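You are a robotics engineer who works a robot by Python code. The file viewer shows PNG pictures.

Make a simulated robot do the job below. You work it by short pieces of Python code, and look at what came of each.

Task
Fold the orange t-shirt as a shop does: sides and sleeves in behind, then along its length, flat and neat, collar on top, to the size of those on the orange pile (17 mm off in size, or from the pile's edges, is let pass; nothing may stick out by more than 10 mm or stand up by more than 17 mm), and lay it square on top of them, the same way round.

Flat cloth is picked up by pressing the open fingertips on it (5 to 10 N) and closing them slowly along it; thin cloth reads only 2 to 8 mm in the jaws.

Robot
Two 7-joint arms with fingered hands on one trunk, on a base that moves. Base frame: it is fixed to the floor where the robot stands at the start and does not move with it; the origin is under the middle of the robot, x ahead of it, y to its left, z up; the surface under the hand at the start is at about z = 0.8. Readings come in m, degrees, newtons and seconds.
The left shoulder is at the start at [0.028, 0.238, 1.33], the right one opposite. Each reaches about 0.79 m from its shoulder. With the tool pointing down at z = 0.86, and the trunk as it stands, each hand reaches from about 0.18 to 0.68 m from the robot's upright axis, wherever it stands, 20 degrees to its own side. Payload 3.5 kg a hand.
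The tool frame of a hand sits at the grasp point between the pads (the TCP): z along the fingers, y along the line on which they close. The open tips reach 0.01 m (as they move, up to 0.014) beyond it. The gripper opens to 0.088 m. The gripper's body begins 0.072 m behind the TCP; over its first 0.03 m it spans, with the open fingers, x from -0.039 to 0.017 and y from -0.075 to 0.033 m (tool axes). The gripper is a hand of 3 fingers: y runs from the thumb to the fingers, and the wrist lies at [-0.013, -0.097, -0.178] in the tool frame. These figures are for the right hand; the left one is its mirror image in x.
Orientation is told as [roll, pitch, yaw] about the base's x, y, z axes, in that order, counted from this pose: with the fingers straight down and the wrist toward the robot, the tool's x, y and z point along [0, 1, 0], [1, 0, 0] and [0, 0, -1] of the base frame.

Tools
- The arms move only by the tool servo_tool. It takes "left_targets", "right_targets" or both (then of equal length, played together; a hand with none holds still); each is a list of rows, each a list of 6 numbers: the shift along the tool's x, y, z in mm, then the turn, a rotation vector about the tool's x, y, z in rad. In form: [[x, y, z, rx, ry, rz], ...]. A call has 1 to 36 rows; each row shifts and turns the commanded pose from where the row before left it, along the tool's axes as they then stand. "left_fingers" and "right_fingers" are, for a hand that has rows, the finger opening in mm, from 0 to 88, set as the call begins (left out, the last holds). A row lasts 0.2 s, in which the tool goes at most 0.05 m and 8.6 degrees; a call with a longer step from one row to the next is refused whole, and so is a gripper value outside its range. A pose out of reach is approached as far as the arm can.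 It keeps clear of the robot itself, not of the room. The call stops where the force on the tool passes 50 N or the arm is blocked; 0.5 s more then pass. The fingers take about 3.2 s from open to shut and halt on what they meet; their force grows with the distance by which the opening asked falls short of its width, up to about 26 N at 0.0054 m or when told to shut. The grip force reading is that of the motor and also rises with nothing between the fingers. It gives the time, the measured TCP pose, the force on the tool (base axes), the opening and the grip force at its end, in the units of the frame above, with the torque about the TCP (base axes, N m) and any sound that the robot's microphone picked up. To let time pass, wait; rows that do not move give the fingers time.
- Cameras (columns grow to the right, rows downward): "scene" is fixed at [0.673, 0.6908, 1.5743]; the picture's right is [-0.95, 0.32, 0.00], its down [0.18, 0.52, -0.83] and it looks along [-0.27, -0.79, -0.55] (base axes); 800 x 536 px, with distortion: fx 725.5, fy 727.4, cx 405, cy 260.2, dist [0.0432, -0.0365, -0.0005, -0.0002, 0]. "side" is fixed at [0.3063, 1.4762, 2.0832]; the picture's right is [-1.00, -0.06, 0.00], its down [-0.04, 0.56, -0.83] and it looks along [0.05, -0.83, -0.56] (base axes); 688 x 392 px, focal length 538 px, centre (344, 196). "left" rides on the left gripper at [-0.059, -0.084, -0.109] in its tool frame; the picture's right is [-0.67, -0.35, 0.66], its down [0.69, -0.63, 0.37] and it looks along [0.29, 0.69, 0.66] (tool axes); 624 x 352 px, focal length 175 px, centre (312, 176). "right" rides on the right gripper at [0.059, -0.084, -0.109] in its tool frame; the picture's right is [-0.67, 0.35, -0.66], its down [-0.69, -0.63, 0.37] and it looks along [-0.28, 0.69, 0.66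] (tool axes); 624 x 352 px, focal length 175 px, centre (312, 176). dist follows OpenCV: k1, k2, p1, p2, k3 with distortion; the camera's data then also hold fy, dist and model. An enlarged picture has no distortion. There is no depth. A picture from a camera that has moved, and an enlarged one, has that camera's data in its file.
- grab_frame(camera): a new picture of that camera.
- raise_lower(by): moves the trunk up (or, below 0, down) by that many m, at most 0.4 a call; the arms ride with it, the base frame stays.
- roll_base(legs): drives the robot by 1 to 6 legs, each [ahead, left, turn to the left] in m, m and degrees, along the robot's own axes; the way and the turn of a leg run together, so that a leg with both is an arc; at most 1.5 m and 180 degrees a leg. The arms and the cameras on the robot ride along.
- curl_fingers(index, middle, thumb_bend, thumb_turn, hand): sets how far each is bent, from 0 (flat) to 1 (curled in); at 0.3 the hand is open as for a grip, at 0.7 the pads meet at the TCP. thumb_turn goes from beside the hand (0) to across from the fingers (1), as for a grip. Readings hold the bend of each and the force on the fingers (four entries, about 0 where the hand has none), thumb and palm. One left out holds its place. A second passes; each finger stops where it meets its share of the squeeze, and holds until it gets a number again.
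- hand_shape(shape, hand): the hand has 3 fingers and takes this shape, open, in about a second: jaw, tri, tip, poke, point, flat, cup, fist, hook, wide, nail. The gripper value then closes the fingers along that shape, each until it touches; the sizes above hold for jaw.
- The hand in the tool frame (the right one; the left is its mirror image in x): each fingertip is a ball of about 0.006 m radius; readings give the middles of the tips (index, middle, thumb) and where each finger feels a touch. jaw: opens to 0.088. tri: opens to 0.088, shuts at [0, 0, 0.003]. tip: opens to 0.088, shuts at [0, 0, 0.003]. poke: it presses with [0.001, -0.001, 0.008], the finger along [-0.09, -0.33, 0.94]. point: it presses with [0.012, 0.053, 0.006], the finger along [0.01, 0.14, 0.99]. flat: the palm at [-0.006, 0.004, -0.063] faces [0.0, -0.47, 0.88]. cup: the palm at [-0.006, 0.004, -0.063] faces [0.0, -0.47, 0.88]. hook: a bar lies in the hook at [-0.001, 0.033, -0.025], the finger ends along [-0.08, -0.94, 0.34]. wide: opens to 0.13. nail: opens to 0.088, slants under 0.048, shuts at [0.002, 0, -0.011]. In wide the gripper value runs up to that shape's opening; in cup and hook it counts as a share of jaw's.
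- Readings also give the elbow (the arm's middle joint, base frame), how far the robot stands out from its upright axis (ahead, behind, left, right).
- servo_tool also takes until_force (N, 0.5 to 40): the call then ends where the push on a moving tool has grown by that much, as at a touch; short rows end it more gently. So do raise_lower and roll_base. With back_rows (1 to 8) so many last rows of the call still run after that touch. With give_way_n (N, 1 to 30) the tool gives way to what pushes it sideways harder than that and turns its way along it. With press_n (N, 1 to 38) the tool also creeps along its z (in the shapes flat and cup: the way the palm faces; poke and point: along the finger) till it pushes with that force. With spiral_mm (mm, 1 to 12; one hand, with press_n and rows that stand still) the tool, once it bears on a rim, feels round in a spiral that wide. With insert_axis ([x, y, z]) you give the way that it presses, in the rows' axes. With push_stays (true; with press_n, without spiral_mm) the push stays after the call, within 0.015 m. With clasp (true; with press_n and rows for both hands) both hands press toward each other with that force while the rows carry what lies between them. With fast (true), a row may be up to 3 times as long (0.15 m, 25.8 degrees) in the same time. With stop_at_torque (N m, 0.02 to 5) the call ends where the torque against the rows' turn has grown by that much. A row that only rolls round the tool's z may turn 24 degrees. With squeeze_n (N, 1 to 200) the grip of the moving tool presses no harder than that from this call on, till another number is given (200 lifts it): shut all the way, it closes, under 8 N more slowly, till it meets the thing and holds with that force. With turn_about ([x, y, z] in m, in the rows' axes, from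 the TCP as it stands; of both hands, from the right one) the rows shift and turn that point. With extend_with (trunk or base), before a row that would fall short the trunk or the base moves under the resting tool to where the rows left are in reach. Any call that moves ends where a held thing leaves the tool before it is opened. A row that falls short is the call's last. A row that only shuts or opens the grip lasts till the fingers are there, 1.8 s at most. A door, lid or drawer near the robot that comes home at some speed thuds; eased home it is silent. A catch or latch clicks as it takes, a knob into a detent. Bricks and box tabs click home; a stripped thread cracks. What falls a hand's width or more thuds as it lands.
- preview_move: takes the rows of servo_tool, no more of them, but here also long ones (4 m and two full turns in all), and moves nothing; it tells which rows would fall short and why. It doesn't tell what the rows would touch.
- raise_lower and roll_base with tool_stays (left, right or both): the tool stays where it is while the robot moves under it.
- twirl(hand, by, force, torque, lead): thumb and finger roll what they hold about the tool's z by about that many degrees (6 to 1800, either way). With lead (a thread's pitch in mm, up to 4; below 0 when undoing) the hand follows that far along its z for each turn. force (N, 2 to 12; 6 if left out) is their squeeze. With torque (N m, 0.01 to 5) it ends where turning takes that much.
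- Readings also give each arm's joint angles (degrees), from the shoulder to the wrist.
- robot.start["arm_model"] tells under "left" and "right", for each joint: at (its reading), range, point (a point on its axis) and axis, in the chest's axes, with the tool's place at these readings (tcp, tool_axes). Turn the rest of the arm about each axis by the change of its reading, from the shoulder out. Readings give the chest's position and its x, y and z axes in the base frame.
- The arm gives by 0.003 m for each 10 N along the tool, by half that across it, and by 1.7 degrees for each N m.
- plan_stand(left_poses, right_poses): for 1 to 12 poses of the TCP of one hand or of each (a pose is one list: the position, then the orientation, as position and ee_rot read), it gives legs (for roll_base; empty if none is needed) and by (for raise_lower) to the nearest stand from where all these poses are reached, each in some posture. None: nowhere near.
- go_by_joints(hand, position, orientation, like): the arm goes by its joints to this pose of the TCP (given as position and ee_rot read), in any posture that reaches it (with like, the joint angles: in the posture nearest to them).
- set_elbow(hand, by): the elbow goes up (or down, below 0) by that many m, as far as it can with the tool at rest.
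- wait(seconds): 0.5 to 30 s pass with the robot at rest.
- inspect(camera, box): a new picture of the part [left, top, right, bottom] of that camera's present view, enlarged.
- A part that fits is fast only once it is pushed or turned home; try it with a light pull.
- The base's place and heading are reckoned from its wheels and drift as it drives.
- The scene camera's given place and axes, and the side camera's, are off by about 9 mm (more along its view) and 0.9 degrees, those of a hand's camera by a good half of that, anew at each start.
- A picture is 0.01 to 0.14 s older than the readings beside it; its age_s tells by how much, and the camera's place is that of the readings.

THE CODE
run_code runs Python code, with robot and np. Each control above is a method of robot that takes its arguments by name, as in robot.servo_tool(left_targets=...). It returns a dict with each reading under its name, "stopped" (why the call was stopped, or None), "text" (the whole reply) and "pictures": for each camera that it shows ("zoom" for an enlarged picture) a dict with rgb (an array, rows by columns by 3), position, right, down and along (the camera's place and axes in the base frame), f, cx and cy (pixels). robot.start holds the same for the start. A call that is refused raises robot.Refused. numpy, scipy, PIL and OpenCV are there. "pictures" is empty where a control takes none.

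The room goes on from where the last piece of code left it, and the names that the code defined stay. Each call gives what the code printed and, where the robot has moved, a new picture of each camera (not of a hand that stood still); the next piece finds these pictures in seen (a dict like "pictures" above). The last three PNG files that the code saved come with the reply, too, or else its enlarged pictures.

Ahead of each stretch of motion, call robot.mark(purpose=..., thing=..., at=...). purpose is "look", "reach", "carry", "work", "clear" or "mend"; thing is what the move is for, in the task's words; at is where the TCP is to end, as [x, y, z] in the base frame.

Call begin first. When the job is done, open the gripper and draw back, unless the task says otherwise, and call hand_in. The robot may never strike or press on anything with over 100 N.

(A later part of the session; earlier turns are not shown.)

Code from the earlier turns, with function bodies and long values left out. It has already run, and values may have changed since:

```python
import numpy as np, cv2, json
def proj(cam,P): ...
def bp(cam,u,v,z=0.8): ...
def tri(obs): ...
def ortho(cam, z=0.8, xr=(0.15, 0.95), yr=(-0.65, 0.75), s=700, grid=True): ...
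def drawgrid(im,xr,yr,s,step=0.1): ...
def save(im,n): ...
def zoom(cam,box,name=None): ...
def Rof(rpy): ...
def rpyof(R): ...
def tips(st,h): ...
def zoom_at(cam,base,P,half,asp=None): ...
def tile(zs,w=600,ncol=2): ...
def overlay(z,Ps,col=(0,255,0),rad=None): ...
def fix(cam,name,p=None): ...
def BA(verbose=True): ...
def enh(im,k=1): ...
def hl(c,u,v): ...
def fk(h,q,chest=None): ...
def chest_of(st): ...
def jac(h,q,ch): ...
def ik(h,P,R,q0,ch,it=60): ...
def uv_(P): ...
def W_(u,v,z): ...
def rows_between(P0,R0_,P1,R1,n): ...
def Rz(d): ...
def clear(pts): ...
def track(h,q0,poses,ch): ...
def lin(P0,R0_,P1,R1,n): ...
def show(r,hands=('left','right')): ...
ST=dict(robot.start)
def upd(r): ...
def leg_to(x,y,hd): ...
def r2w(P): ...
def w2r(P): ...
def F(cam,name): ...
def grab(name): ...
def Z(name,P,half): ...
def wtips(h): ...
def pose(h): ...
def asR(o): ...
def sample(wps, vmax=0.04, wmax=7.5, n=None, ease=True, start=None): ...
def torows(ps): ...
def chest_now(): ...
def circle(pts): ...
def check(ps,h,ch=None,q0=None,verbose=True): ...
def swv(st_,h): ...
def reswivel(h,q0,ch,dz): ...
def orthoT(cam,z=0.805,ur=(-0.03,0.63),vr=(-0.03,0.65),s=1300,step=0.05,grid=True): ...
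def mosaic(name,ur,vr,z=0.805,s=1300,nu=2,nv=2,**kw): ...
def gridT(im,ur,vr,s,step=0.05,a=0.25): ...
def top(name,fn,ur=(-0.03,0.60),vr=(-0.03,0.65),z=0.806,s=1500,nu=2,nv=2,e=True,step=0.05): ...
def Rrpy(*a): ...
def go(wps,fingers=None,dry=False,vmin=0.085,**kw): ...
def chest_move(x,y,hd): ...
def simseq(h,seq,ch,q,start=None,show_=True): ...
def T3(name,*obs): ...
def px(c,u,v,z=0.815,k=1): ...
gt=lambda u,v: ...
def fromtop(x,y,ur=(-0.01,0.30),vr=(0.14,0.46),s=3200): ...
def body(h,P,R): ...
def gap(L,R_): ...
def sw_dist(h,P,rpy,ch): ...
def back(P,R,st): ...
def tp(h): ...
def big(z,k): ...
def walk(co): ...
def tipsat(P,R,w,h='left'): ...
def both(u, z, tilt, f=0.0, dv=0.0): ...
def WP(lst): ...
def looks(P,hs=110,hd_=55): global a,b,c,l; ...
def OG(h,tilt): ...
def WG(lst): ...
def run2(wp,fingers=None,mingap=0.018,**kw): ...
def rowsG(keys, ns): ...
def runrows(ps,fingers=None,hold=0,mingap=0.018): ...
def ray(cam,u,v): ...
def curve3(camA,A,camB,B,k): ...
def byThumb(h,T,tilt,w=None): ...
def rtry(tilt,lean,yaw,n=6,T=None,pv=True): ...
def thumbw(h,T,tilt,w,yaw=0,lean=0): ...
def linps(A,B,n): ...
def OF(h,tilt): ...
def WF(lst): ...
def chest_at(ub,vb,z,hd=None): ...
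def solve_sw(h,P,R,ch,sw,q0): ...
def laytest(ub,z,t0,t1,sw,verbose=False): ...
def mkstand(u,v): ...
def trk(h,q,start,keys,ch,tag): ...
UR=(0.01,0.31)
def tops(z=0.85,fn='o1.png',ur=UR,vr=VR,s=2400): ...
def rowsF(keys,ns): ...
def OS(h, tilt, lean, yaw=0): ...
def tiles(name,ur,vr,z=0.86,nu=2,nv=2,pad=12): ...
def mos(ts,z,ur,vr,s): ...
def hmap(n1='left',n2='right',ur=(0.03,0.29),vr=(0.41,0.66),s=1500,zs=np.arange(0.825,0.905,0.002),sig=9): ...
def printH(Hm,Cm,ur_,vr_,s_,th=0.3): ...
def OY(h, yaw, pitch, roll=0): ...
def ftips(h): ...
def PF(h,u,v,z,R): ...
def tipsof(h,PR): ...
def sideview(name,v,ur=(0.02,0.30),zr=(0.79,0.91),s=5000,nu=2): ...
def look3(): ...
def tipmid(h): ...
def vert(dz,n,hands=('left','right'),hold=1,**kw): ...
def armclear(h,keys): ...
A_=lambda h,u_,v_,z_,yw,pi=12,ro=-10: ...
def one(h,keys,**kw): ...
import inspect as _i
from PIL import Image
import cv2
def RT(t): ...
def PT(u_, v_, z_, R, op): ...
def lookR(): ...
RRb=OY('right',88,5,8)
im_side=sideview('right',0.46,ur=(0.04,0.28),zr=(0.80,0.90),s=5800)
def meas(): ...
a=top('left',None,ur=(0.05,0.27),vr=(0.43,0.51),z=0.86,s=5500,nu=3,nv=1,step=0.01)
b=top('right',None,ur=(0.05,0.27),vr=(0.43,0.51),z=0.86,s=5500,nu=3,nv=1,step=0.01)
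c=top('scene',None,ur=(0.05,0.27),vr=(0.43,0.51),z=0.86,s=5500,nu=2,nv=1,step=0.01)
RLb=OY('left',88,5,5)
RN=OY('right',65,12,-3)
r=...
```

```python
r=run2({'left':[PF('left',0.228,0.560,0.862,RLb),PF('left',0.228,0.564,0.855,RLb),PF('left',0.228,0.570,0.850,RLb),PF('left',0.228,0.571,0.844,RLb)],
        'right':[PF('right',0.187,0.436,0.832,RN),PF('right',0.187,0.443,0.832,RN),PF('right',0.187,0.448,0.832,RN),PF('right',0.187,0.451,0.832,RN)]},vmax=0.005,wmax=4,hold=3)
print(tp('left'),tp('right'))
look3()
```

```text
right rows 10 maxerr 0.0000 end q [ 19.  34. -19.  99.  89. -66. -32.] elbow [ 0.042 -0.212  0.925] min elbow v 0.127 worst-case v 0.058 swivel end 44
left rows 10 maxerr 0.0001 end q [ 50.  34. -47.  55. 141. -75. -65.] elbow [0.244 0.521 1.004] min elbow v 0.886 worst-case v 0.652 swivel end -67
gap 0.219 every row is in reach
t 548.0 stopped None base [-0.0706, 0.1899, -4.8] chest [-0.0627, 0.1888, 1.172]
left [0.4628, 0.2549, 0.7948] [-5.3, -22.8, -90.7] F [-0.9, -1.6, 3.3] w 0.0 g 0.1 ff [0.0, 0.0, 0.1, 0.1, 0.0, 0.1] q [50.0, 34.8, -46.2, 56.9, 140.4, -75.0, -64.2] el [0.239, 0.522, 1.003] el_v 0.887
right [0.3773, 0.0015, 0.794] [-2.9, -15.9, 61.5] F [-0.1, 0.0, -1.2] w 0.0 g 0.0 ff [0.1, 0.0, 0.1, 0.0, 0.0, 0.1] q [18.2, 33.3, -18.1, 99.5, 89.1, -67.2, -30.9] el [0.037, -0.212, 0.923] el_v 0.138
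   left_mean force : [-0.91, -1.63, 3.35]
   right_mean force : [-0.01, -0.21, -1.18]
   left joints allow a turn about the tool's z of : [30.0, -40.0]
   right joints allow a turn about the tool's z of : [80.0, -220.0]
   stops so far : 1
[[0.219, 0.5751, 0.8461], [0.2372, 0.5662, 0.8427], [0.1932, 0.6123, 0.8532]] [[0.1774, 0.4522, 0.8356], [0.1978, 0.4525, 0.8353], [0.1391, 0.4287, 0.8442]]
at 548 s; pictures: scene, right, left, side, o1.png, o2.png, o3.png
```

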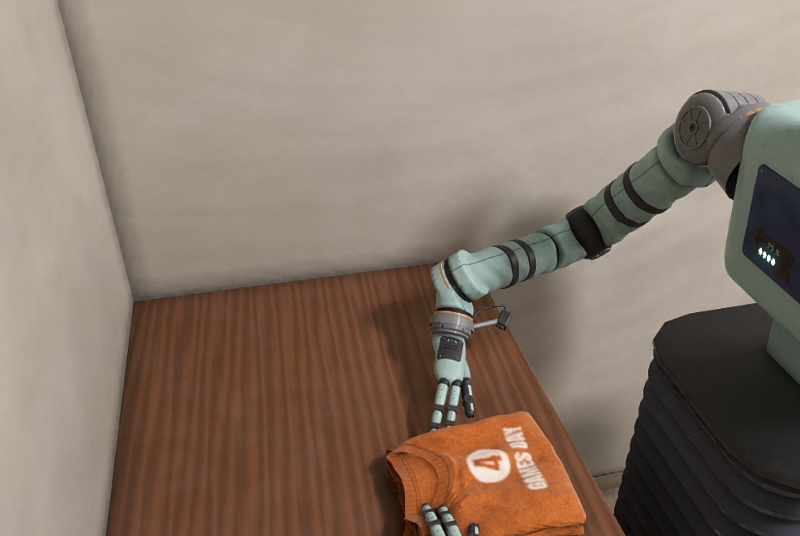

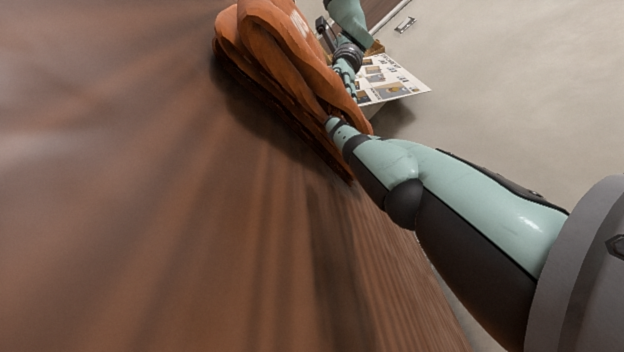

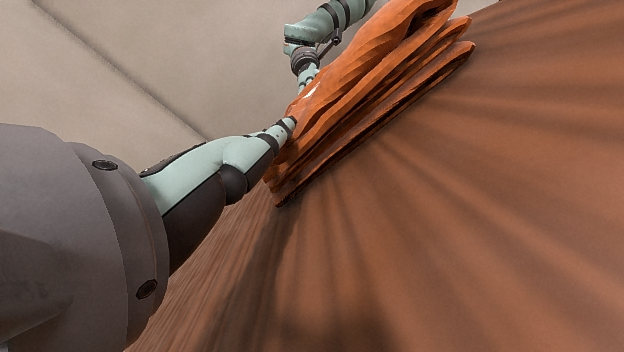

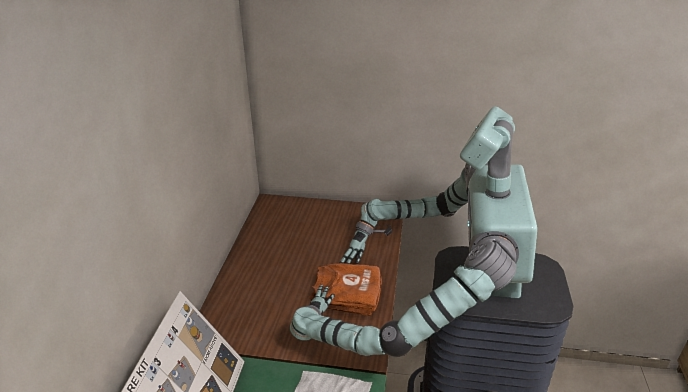

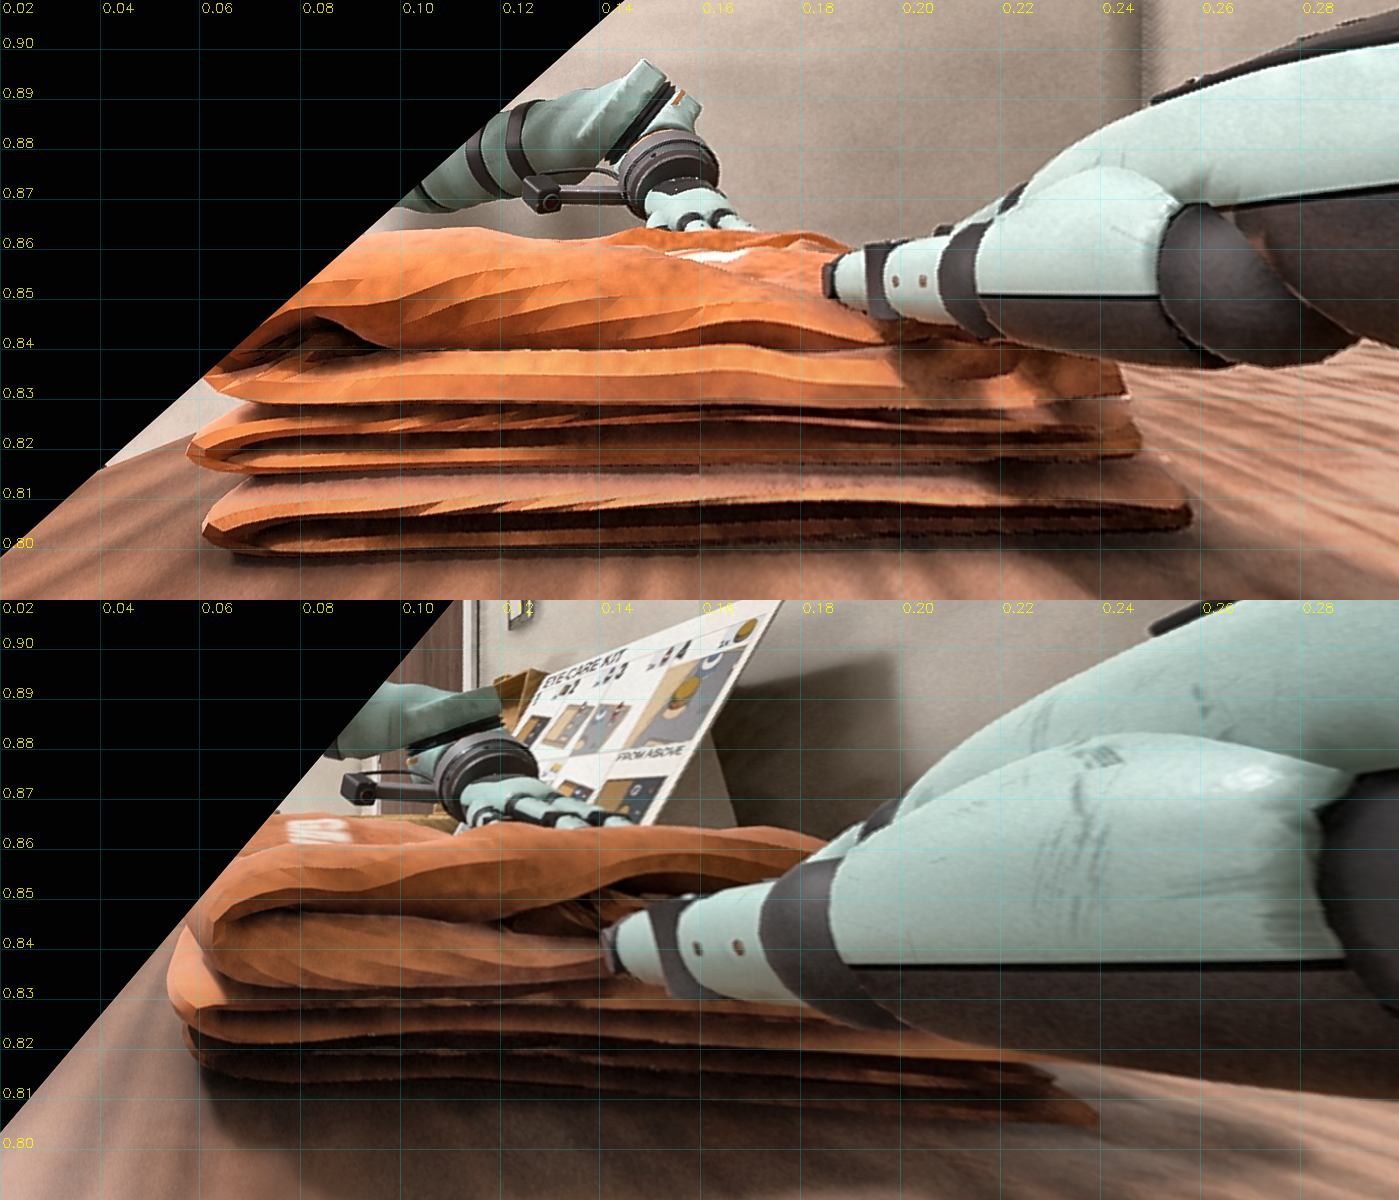

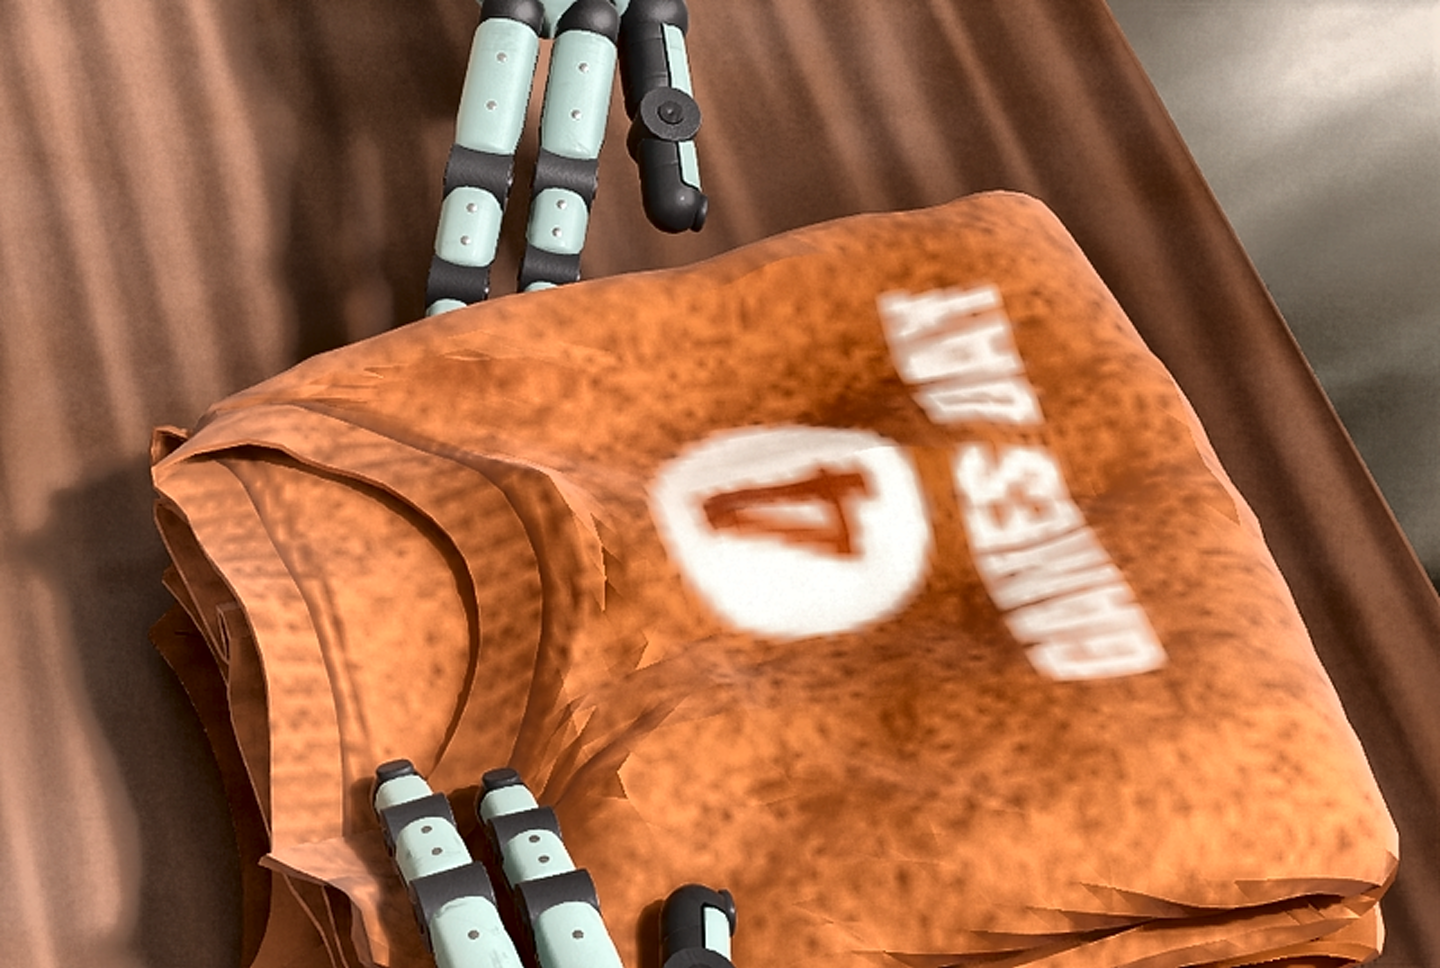

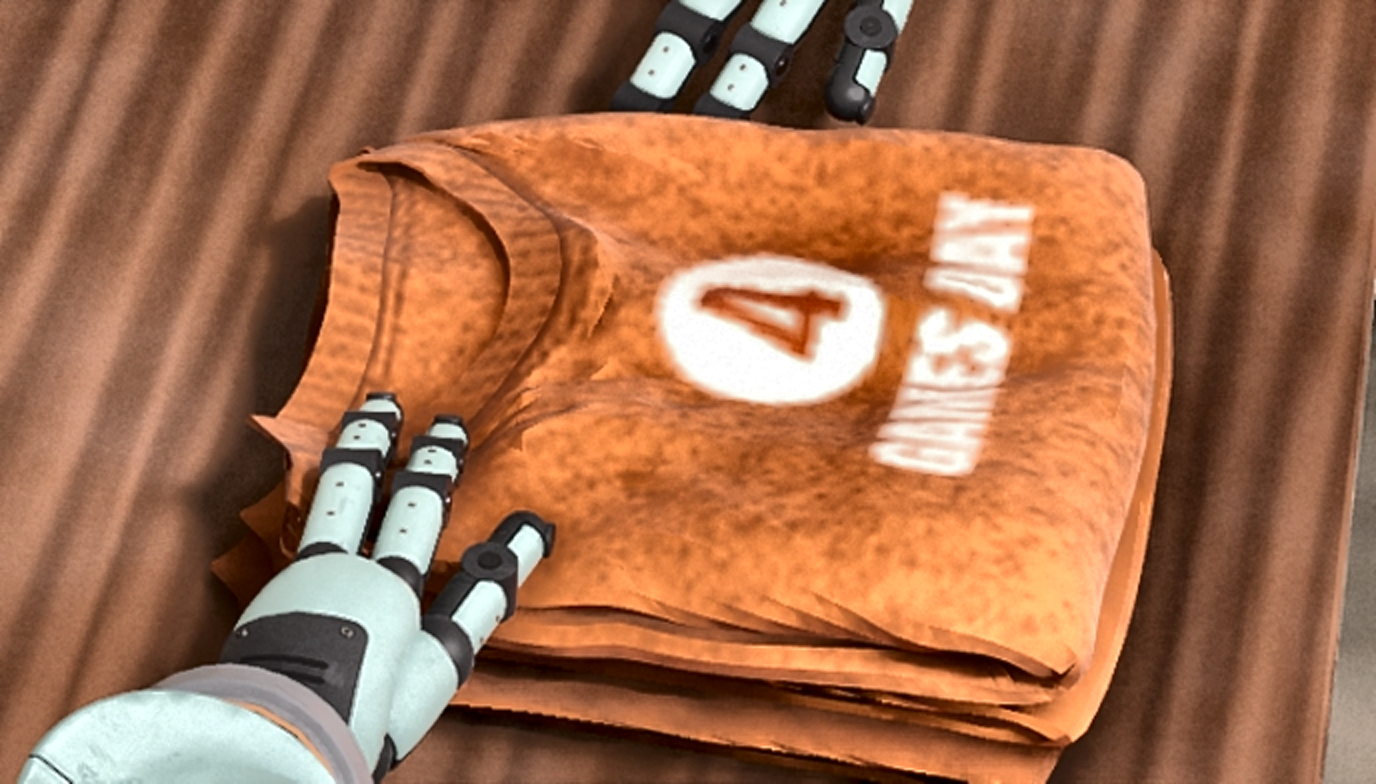

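```python
robot.mark(purpose='clear',thing='folded orange t-shirt on the pile',at=[float(x) for x in W_(0.18,0.424,0.945)])
r=run2({'left':[PF('left',0.228,0.572,0.856,RLb),PF('left',0.228,0.575,0.868,RLb),PF('left',0.228,0.578,0.895,RLb)],
        'right':[PF('right',0.187,0.447,0.836,RN),PF('right',0.187,0.436,0.842,RN),PF('right',0.187,0.432,0.872,RN)]},vmax=0.012,wmax=4)
r=robot.set_elbow(hand='right',by=-0.05); upd(r); print(uv_(np.array(ST['right_elbow'])),ST['right_elbow'],r['stopped'])
sp_=sample('right',[(W_(0.18,0.424,0.945),OS('right',-15,18))],0.035,7.5) if False else None
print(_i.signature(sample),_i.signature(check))
```

```text
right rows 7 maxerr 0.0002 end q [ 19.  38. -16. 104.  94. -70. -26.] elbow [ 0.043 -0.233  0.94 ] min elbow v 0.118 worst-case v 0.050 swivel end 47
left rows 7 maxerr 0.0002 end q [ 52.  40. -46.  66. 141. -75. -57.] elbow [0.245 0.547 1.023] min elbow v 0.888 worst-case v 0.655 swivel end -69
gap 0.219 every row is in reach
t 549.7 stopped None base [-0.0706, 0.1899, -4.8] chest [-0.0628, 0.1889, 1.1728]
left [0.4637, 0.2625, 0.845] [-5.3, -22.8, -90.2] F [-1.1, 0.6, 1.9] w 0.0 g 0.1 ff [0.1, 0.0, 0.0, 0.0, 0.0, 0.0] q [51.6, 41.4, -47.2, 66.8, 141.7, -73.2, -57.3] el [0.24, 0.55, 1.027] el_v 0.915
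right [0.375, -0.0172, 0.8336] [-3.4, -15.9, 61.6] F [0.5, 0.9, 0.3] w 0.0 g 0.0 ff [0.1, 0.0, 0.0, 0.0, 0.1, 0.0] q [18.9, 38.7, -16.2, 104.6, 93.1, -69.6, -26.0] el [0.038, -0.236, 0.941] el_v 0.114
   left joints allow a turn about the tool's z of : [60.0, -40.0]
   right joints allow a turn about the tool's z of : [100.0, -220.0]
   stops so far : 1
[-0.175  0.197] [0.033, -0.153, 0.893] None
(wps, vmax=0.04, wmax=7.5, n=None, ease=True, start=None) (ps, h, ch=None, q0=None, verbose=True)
at 551 s; pictures: scene, right, left, side
```

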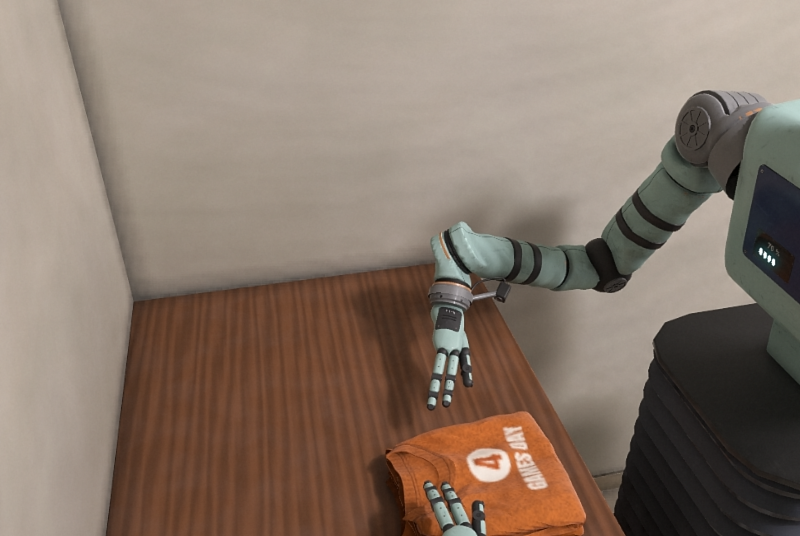

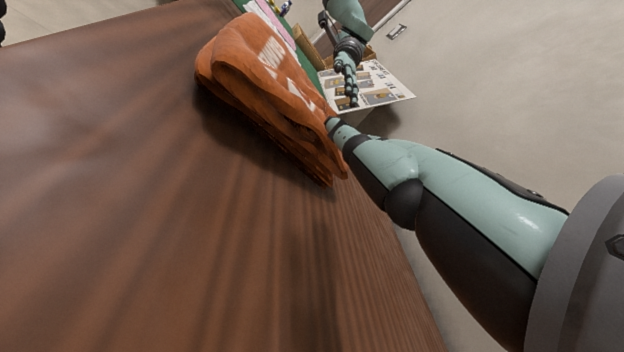

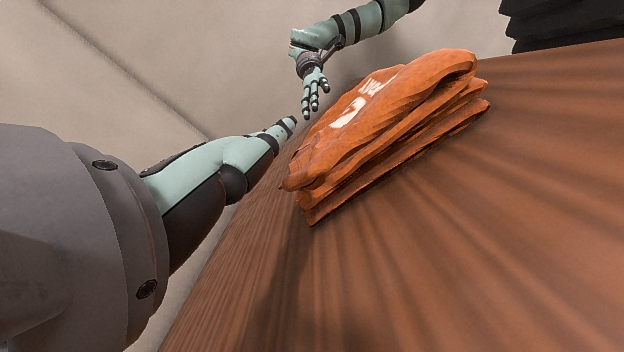

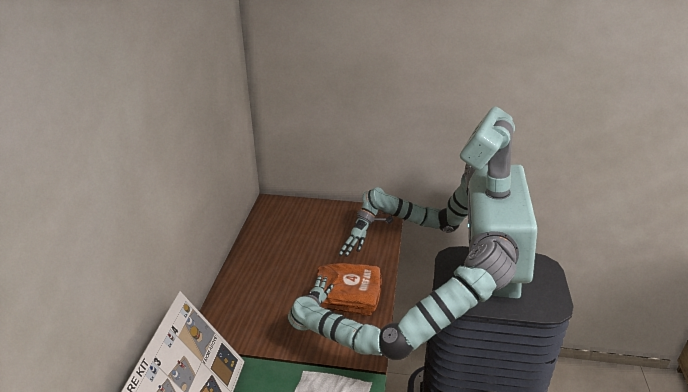

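```python
sv=np.vstack([sideview('left',0.622),sideview('right',0.455)]); Image.fromarray(sv).save('o2.png')
r=run2({'left':[(W_(0.18,0.645,0.945),OS('left',-15,18))],'right':[(W_(0.18,0.424,0.945),OS('right',-15,18))]},vmax=0.035)
meas()
```

```text
right rows 14 maxerr 0.0001 end q [  40.   19.  -12.  110.   85. -134.   91.] elbow [ 0.156 -0.132  0.947] min elbow v 0.201 worst-case v 0.051 swivel end 25
left rows 14 maxerr 0.0001 end q [ 82.  63. -79. 112.  89. -64.  94.] elbow [0.266 0.595 1.187] min elbow v 0.921 worst-case v 0.517 swivel end -99
gap 0.138 every row is in reach
t 553.9 stopped None base [-0.0706, 0.1899, -4.8] chest [-0.0625, 0.1895, 1.1725]
left [0.4213, 0.262, 0.9452] [-18.7, 14.2, -9.5] F [-1.5, 1.5, 1.9] w 0.0 g 0.0 ff [0.1, 0.0, 0.0, 0.0, 0.0, 0.0] q [81.8, 63.2, -79.1, 112.5, 88.3, -63.9, 94.4] el [0.26, 0.595, 1.189] el_v 0.961
right [0.4032, 0.0422, 0.9446] [18.4, 14.0, -0.6] F [1.2, -1.3, -0.6] w 0.0 g 0.0 ff [0.1, 0.1, 0.0, 0.0, 0.0, 0.1] q [40.1, 18.6, -11.7, 110.7, 84.5, -134.7, 91.8] el [0.152, -0.133, 0.947] el_v 0.227
   left joints allow a turn about the tool's z of : [120.0, -100.0]
   right joints allow a turn about the tool's z of : [100.0, -130.0]
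   stops so far : 1
[0.844 0.846 0.848 0.852 0.857 0.86  0.866]
at 554 s; pictures: scene, right, left, side, o2.png, o3.png, o1.png
```

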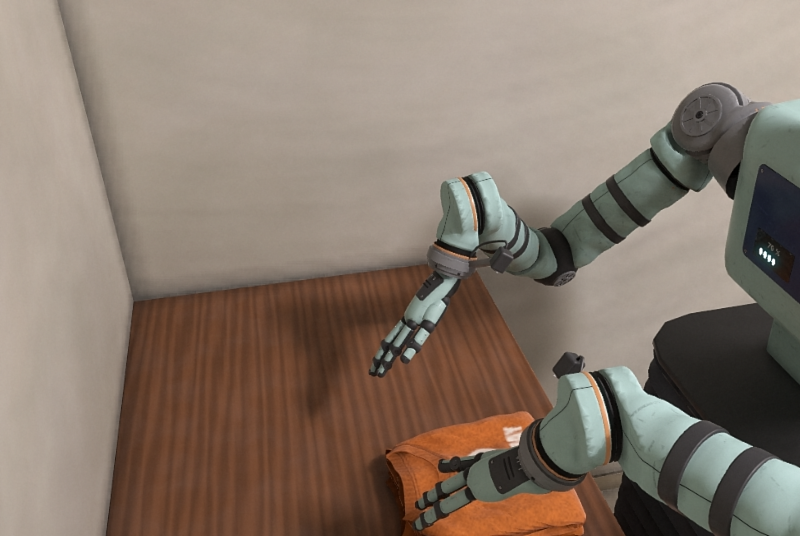

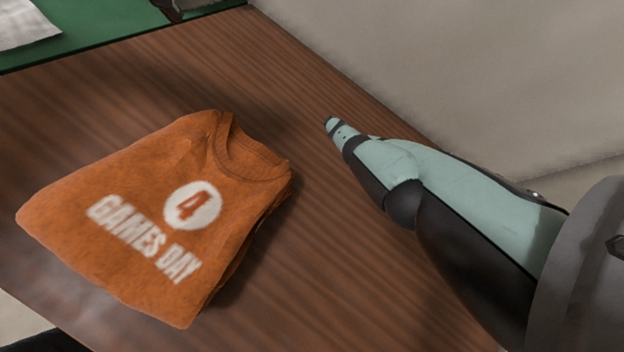

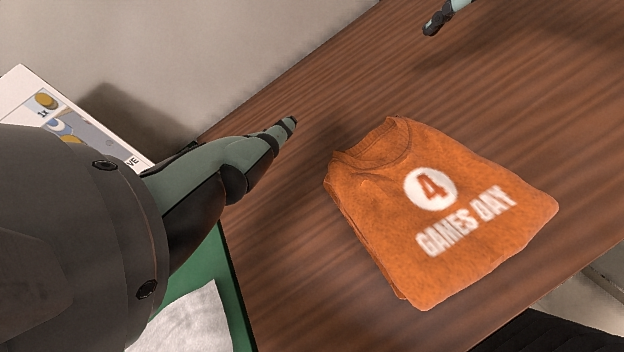

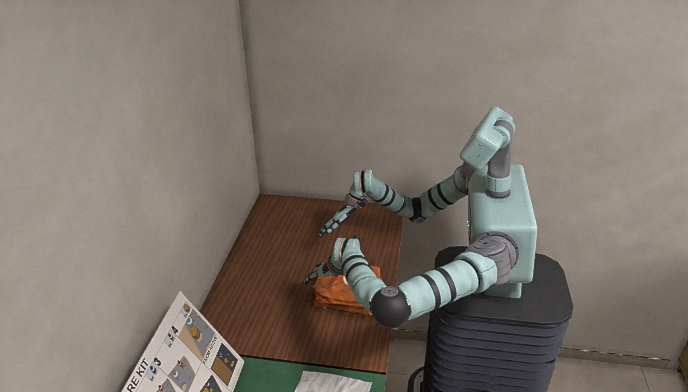

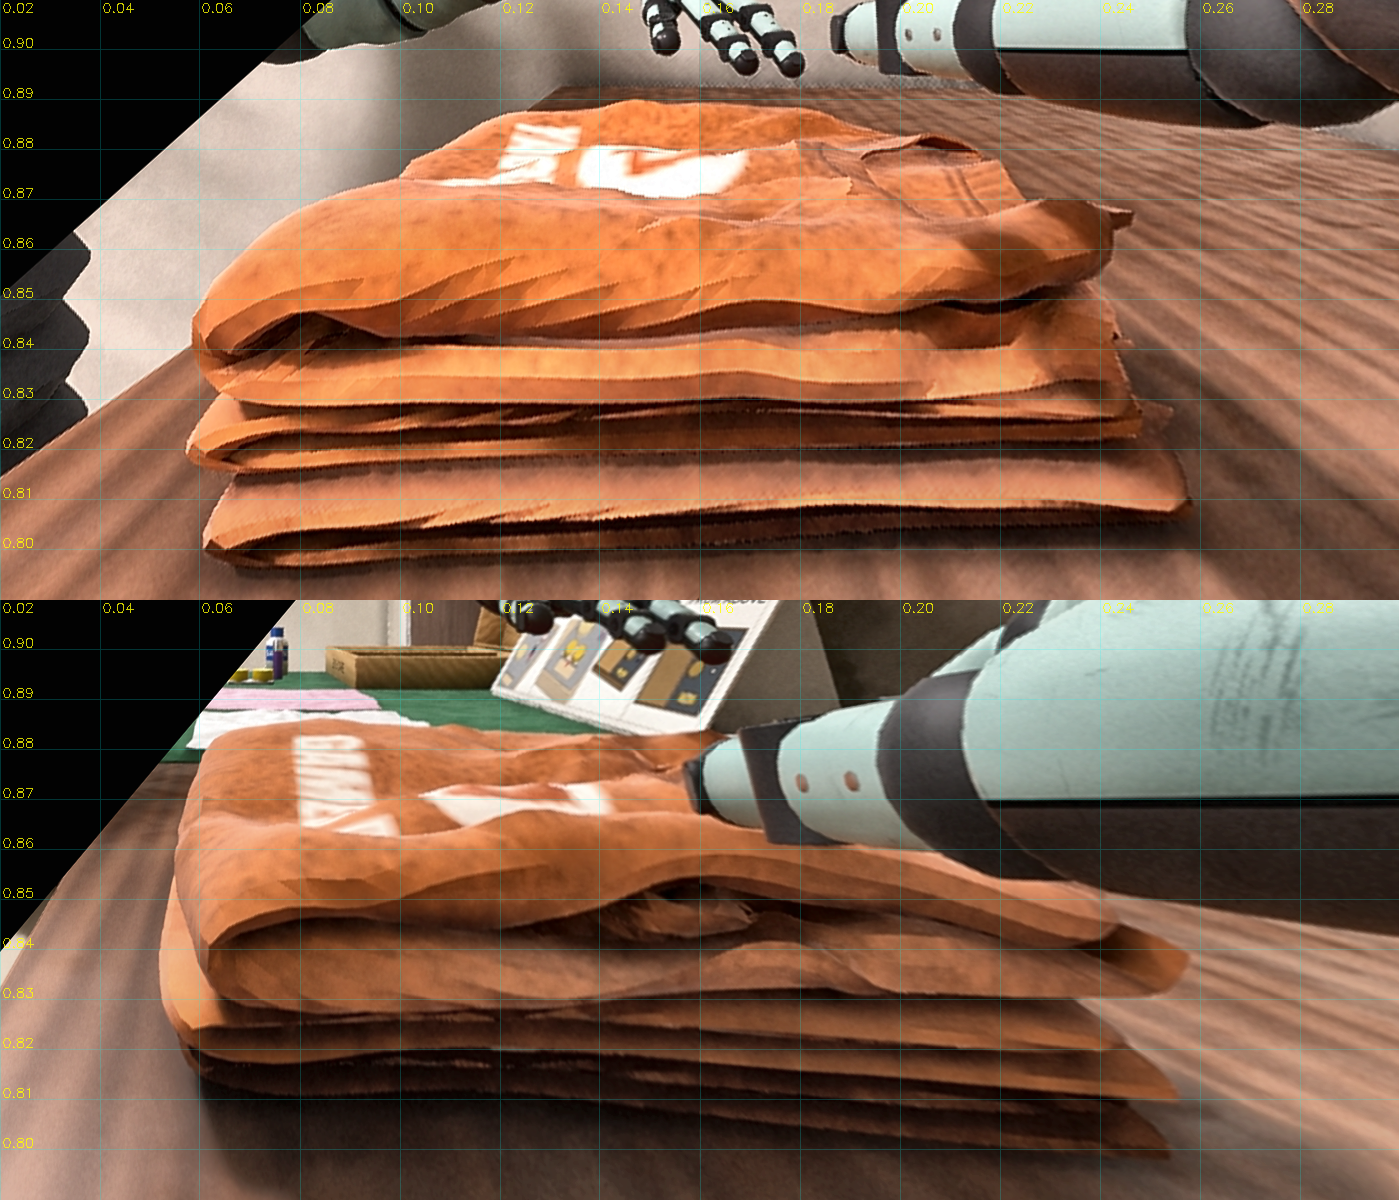

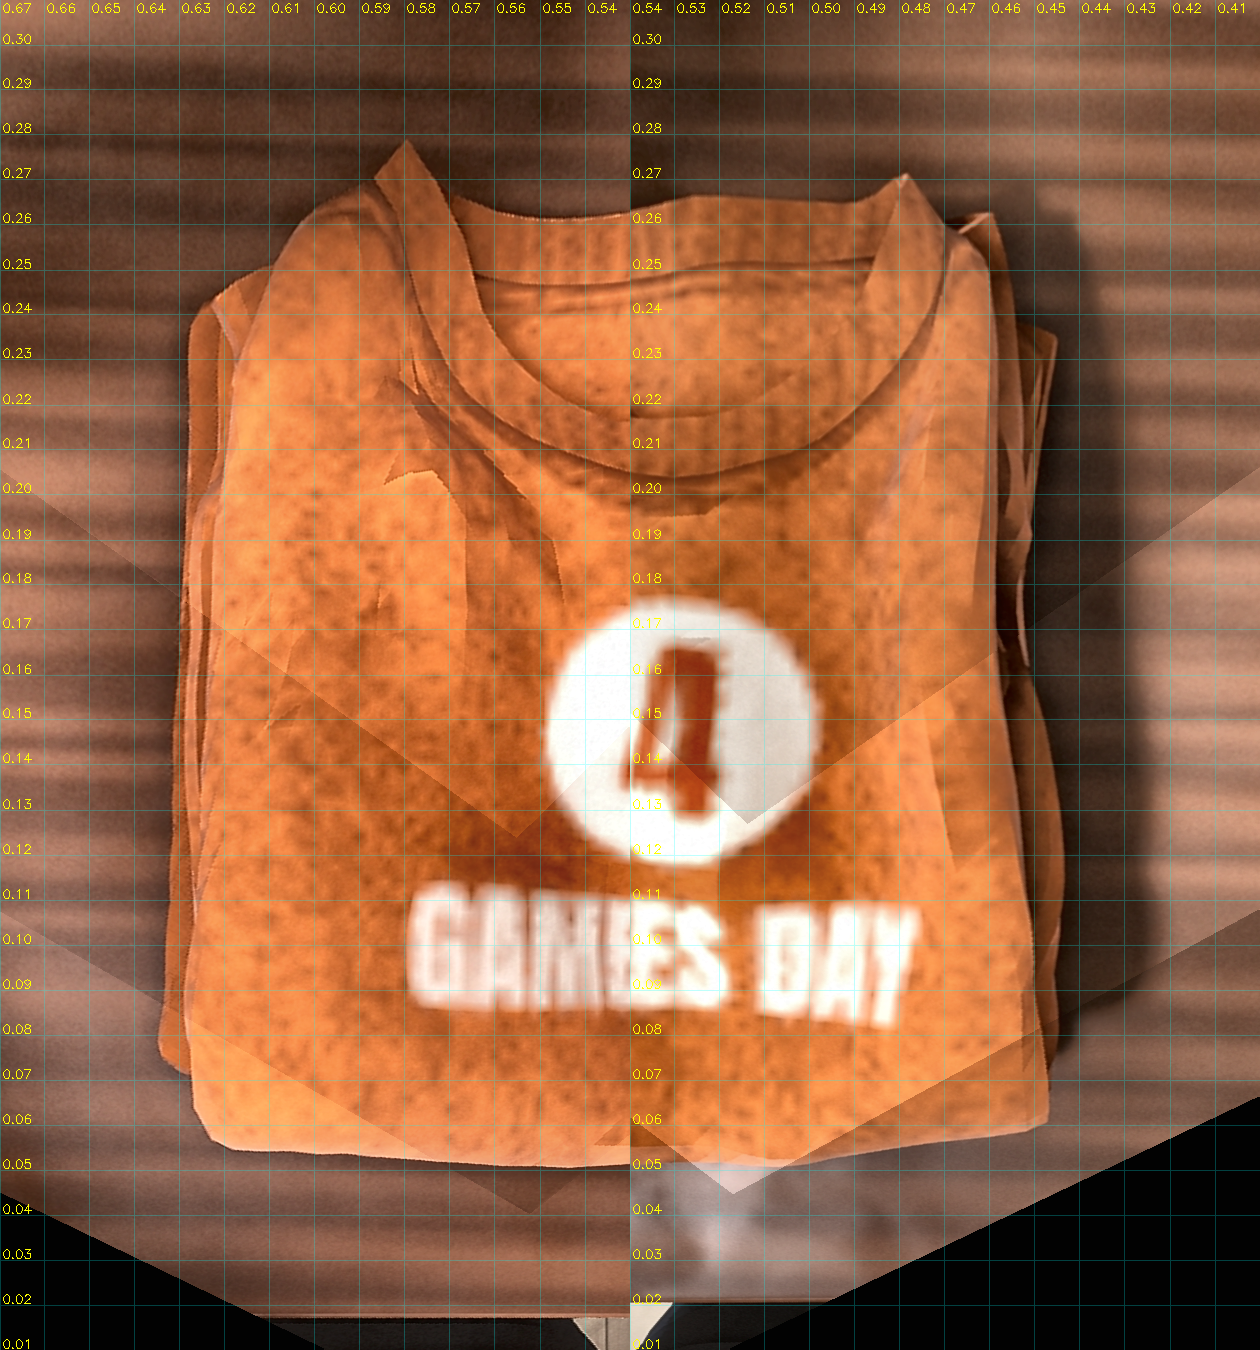

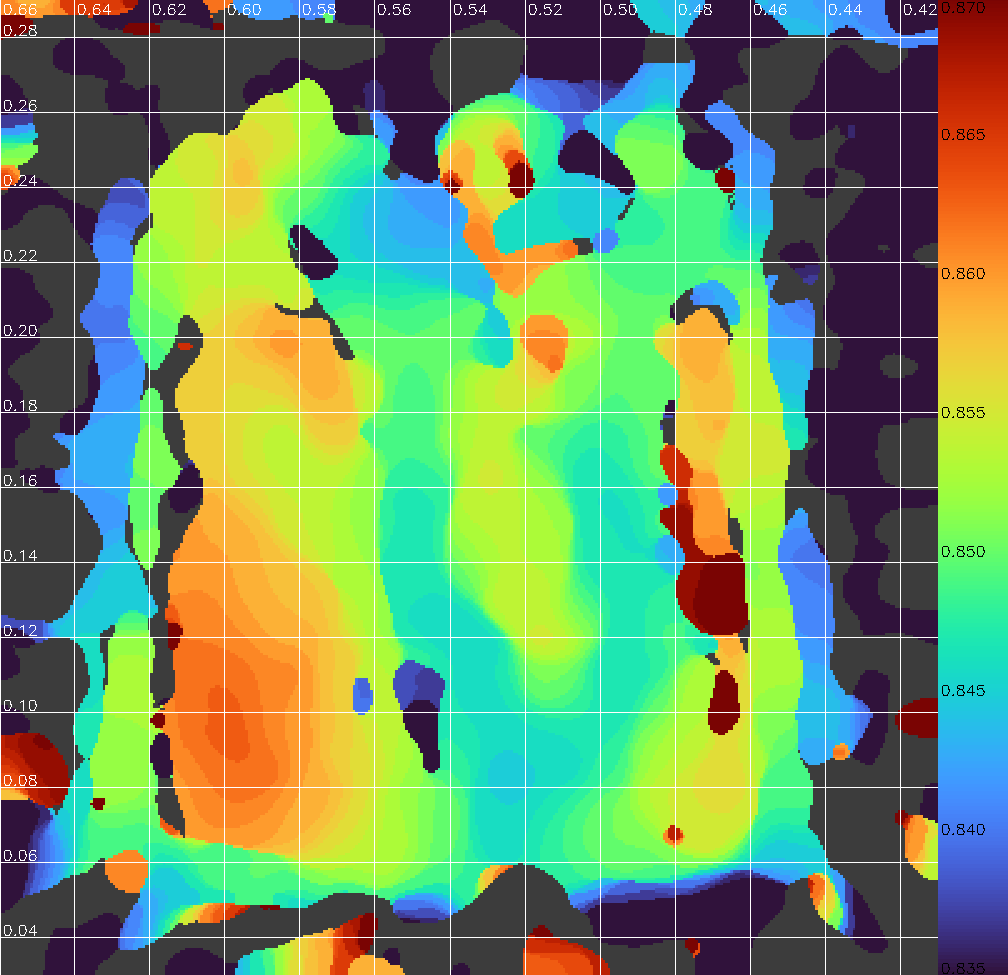

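```python
robot.mark(purpose='clear',thing='folded orange t-shirt on the pile',at=[float(x) for x in W_(0.16,0.41,1.02)])
r=run2({'left':[(W_(0.16,0.72,1.02),OS('left',-15,18))],'right':[(W_(0.16,0.41,1.02),OS('right',-15,18))]},fingers={'left':88,'right':88},vmax=0.03)
print(ST['left_shape'],ST['right_shape'],tp('left'),tp('right'))
s0=robot.start['pictures']
sc=robot.grab_frame(camera='scene')['pictures']['scene']['rgb']; sd2=robot.grab_frame(camera='side')['pictures']['side']['rgb']
Image.fromarray(np.vstack([np.hstack([s0['scene']['rgb'],sc]),cv2.resize(np.hstack([s0['side']['rgb'],sd2]),(1600,456))])).save('o1.png')
Image.fromarray(big(Z('side',W_(0.16,0.54,0.84),52),2)).save('o2.png')
Image.fromarray(big(Z('scene',W_(0.16,0.53,0.84),115),1.8)).save('o3.png')
```

```text
right rows 6 maxerr 0.0001 end q [  49.   31.  -13.  116.  108. -143.  111.] elbow [ 0.185 -0.181  1.001] min elbow v 0.182 worst-case v 0.085 swivel end 36
left rows 6 maxerr 0.0002 end q [ 86.  80. -75. 118. 105. -66.  82.] elbow [0.208 0.651 1.236] min elbow v 0.968 worst-case v 0.518 swivel end -100
gap 0.137 every row is in reach
t 555.6 stopped None base [-0.0706, 0.1899, -4.8] chest [-0.0624, 0.1895, 1.1718]
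left [0.4081, 0.3381, 1.0196] [-18.7, 14.1, -10.1] F [0.5, -0.5, 1.6] w 0.0 g 0.0 ff [0.0, 0.1, 0.0, 0.0, 0.0, 0.0] q [85.3, 80.7, -74.5, 118.7, 105.4, -66.1, 81.2] el [0.202, 0.651, 1.236] el_v 1.012
right [0.3818, 0.0291, 1.0204] [18.5, 14.3, -0.1] F [0.4, -0.1, -0.4] w 0.0 g 0.0 ff [0.0, 0.0, 0.1, 0.0, 0.0, 0.1] q [50.0, 33.9, -15.7, 116.8, 107.6, -139.1, 110.4] el [0.182, -0.196, 1.012] el_v 0.167
   left joints allow a turn about the tool's z of : [100.0, -100.0]
   right joints allow a turn about the tool's z of : [90.0, -110.0]
   stops so far : 1
flat flat [[0.2432, 0.7102, 1.022], [0.2497, 0.725, 1.0093], [0.216, 0.6953, 1.0556]] [[0.2436, 0.4191, 1.0223], [0.2505, 0.4032, 1.0114], [0.2168, 0.4341, 1.0562]]
at 556 s; pictures: scene, right, left, side, o1.png, o2.png, o3.png
```

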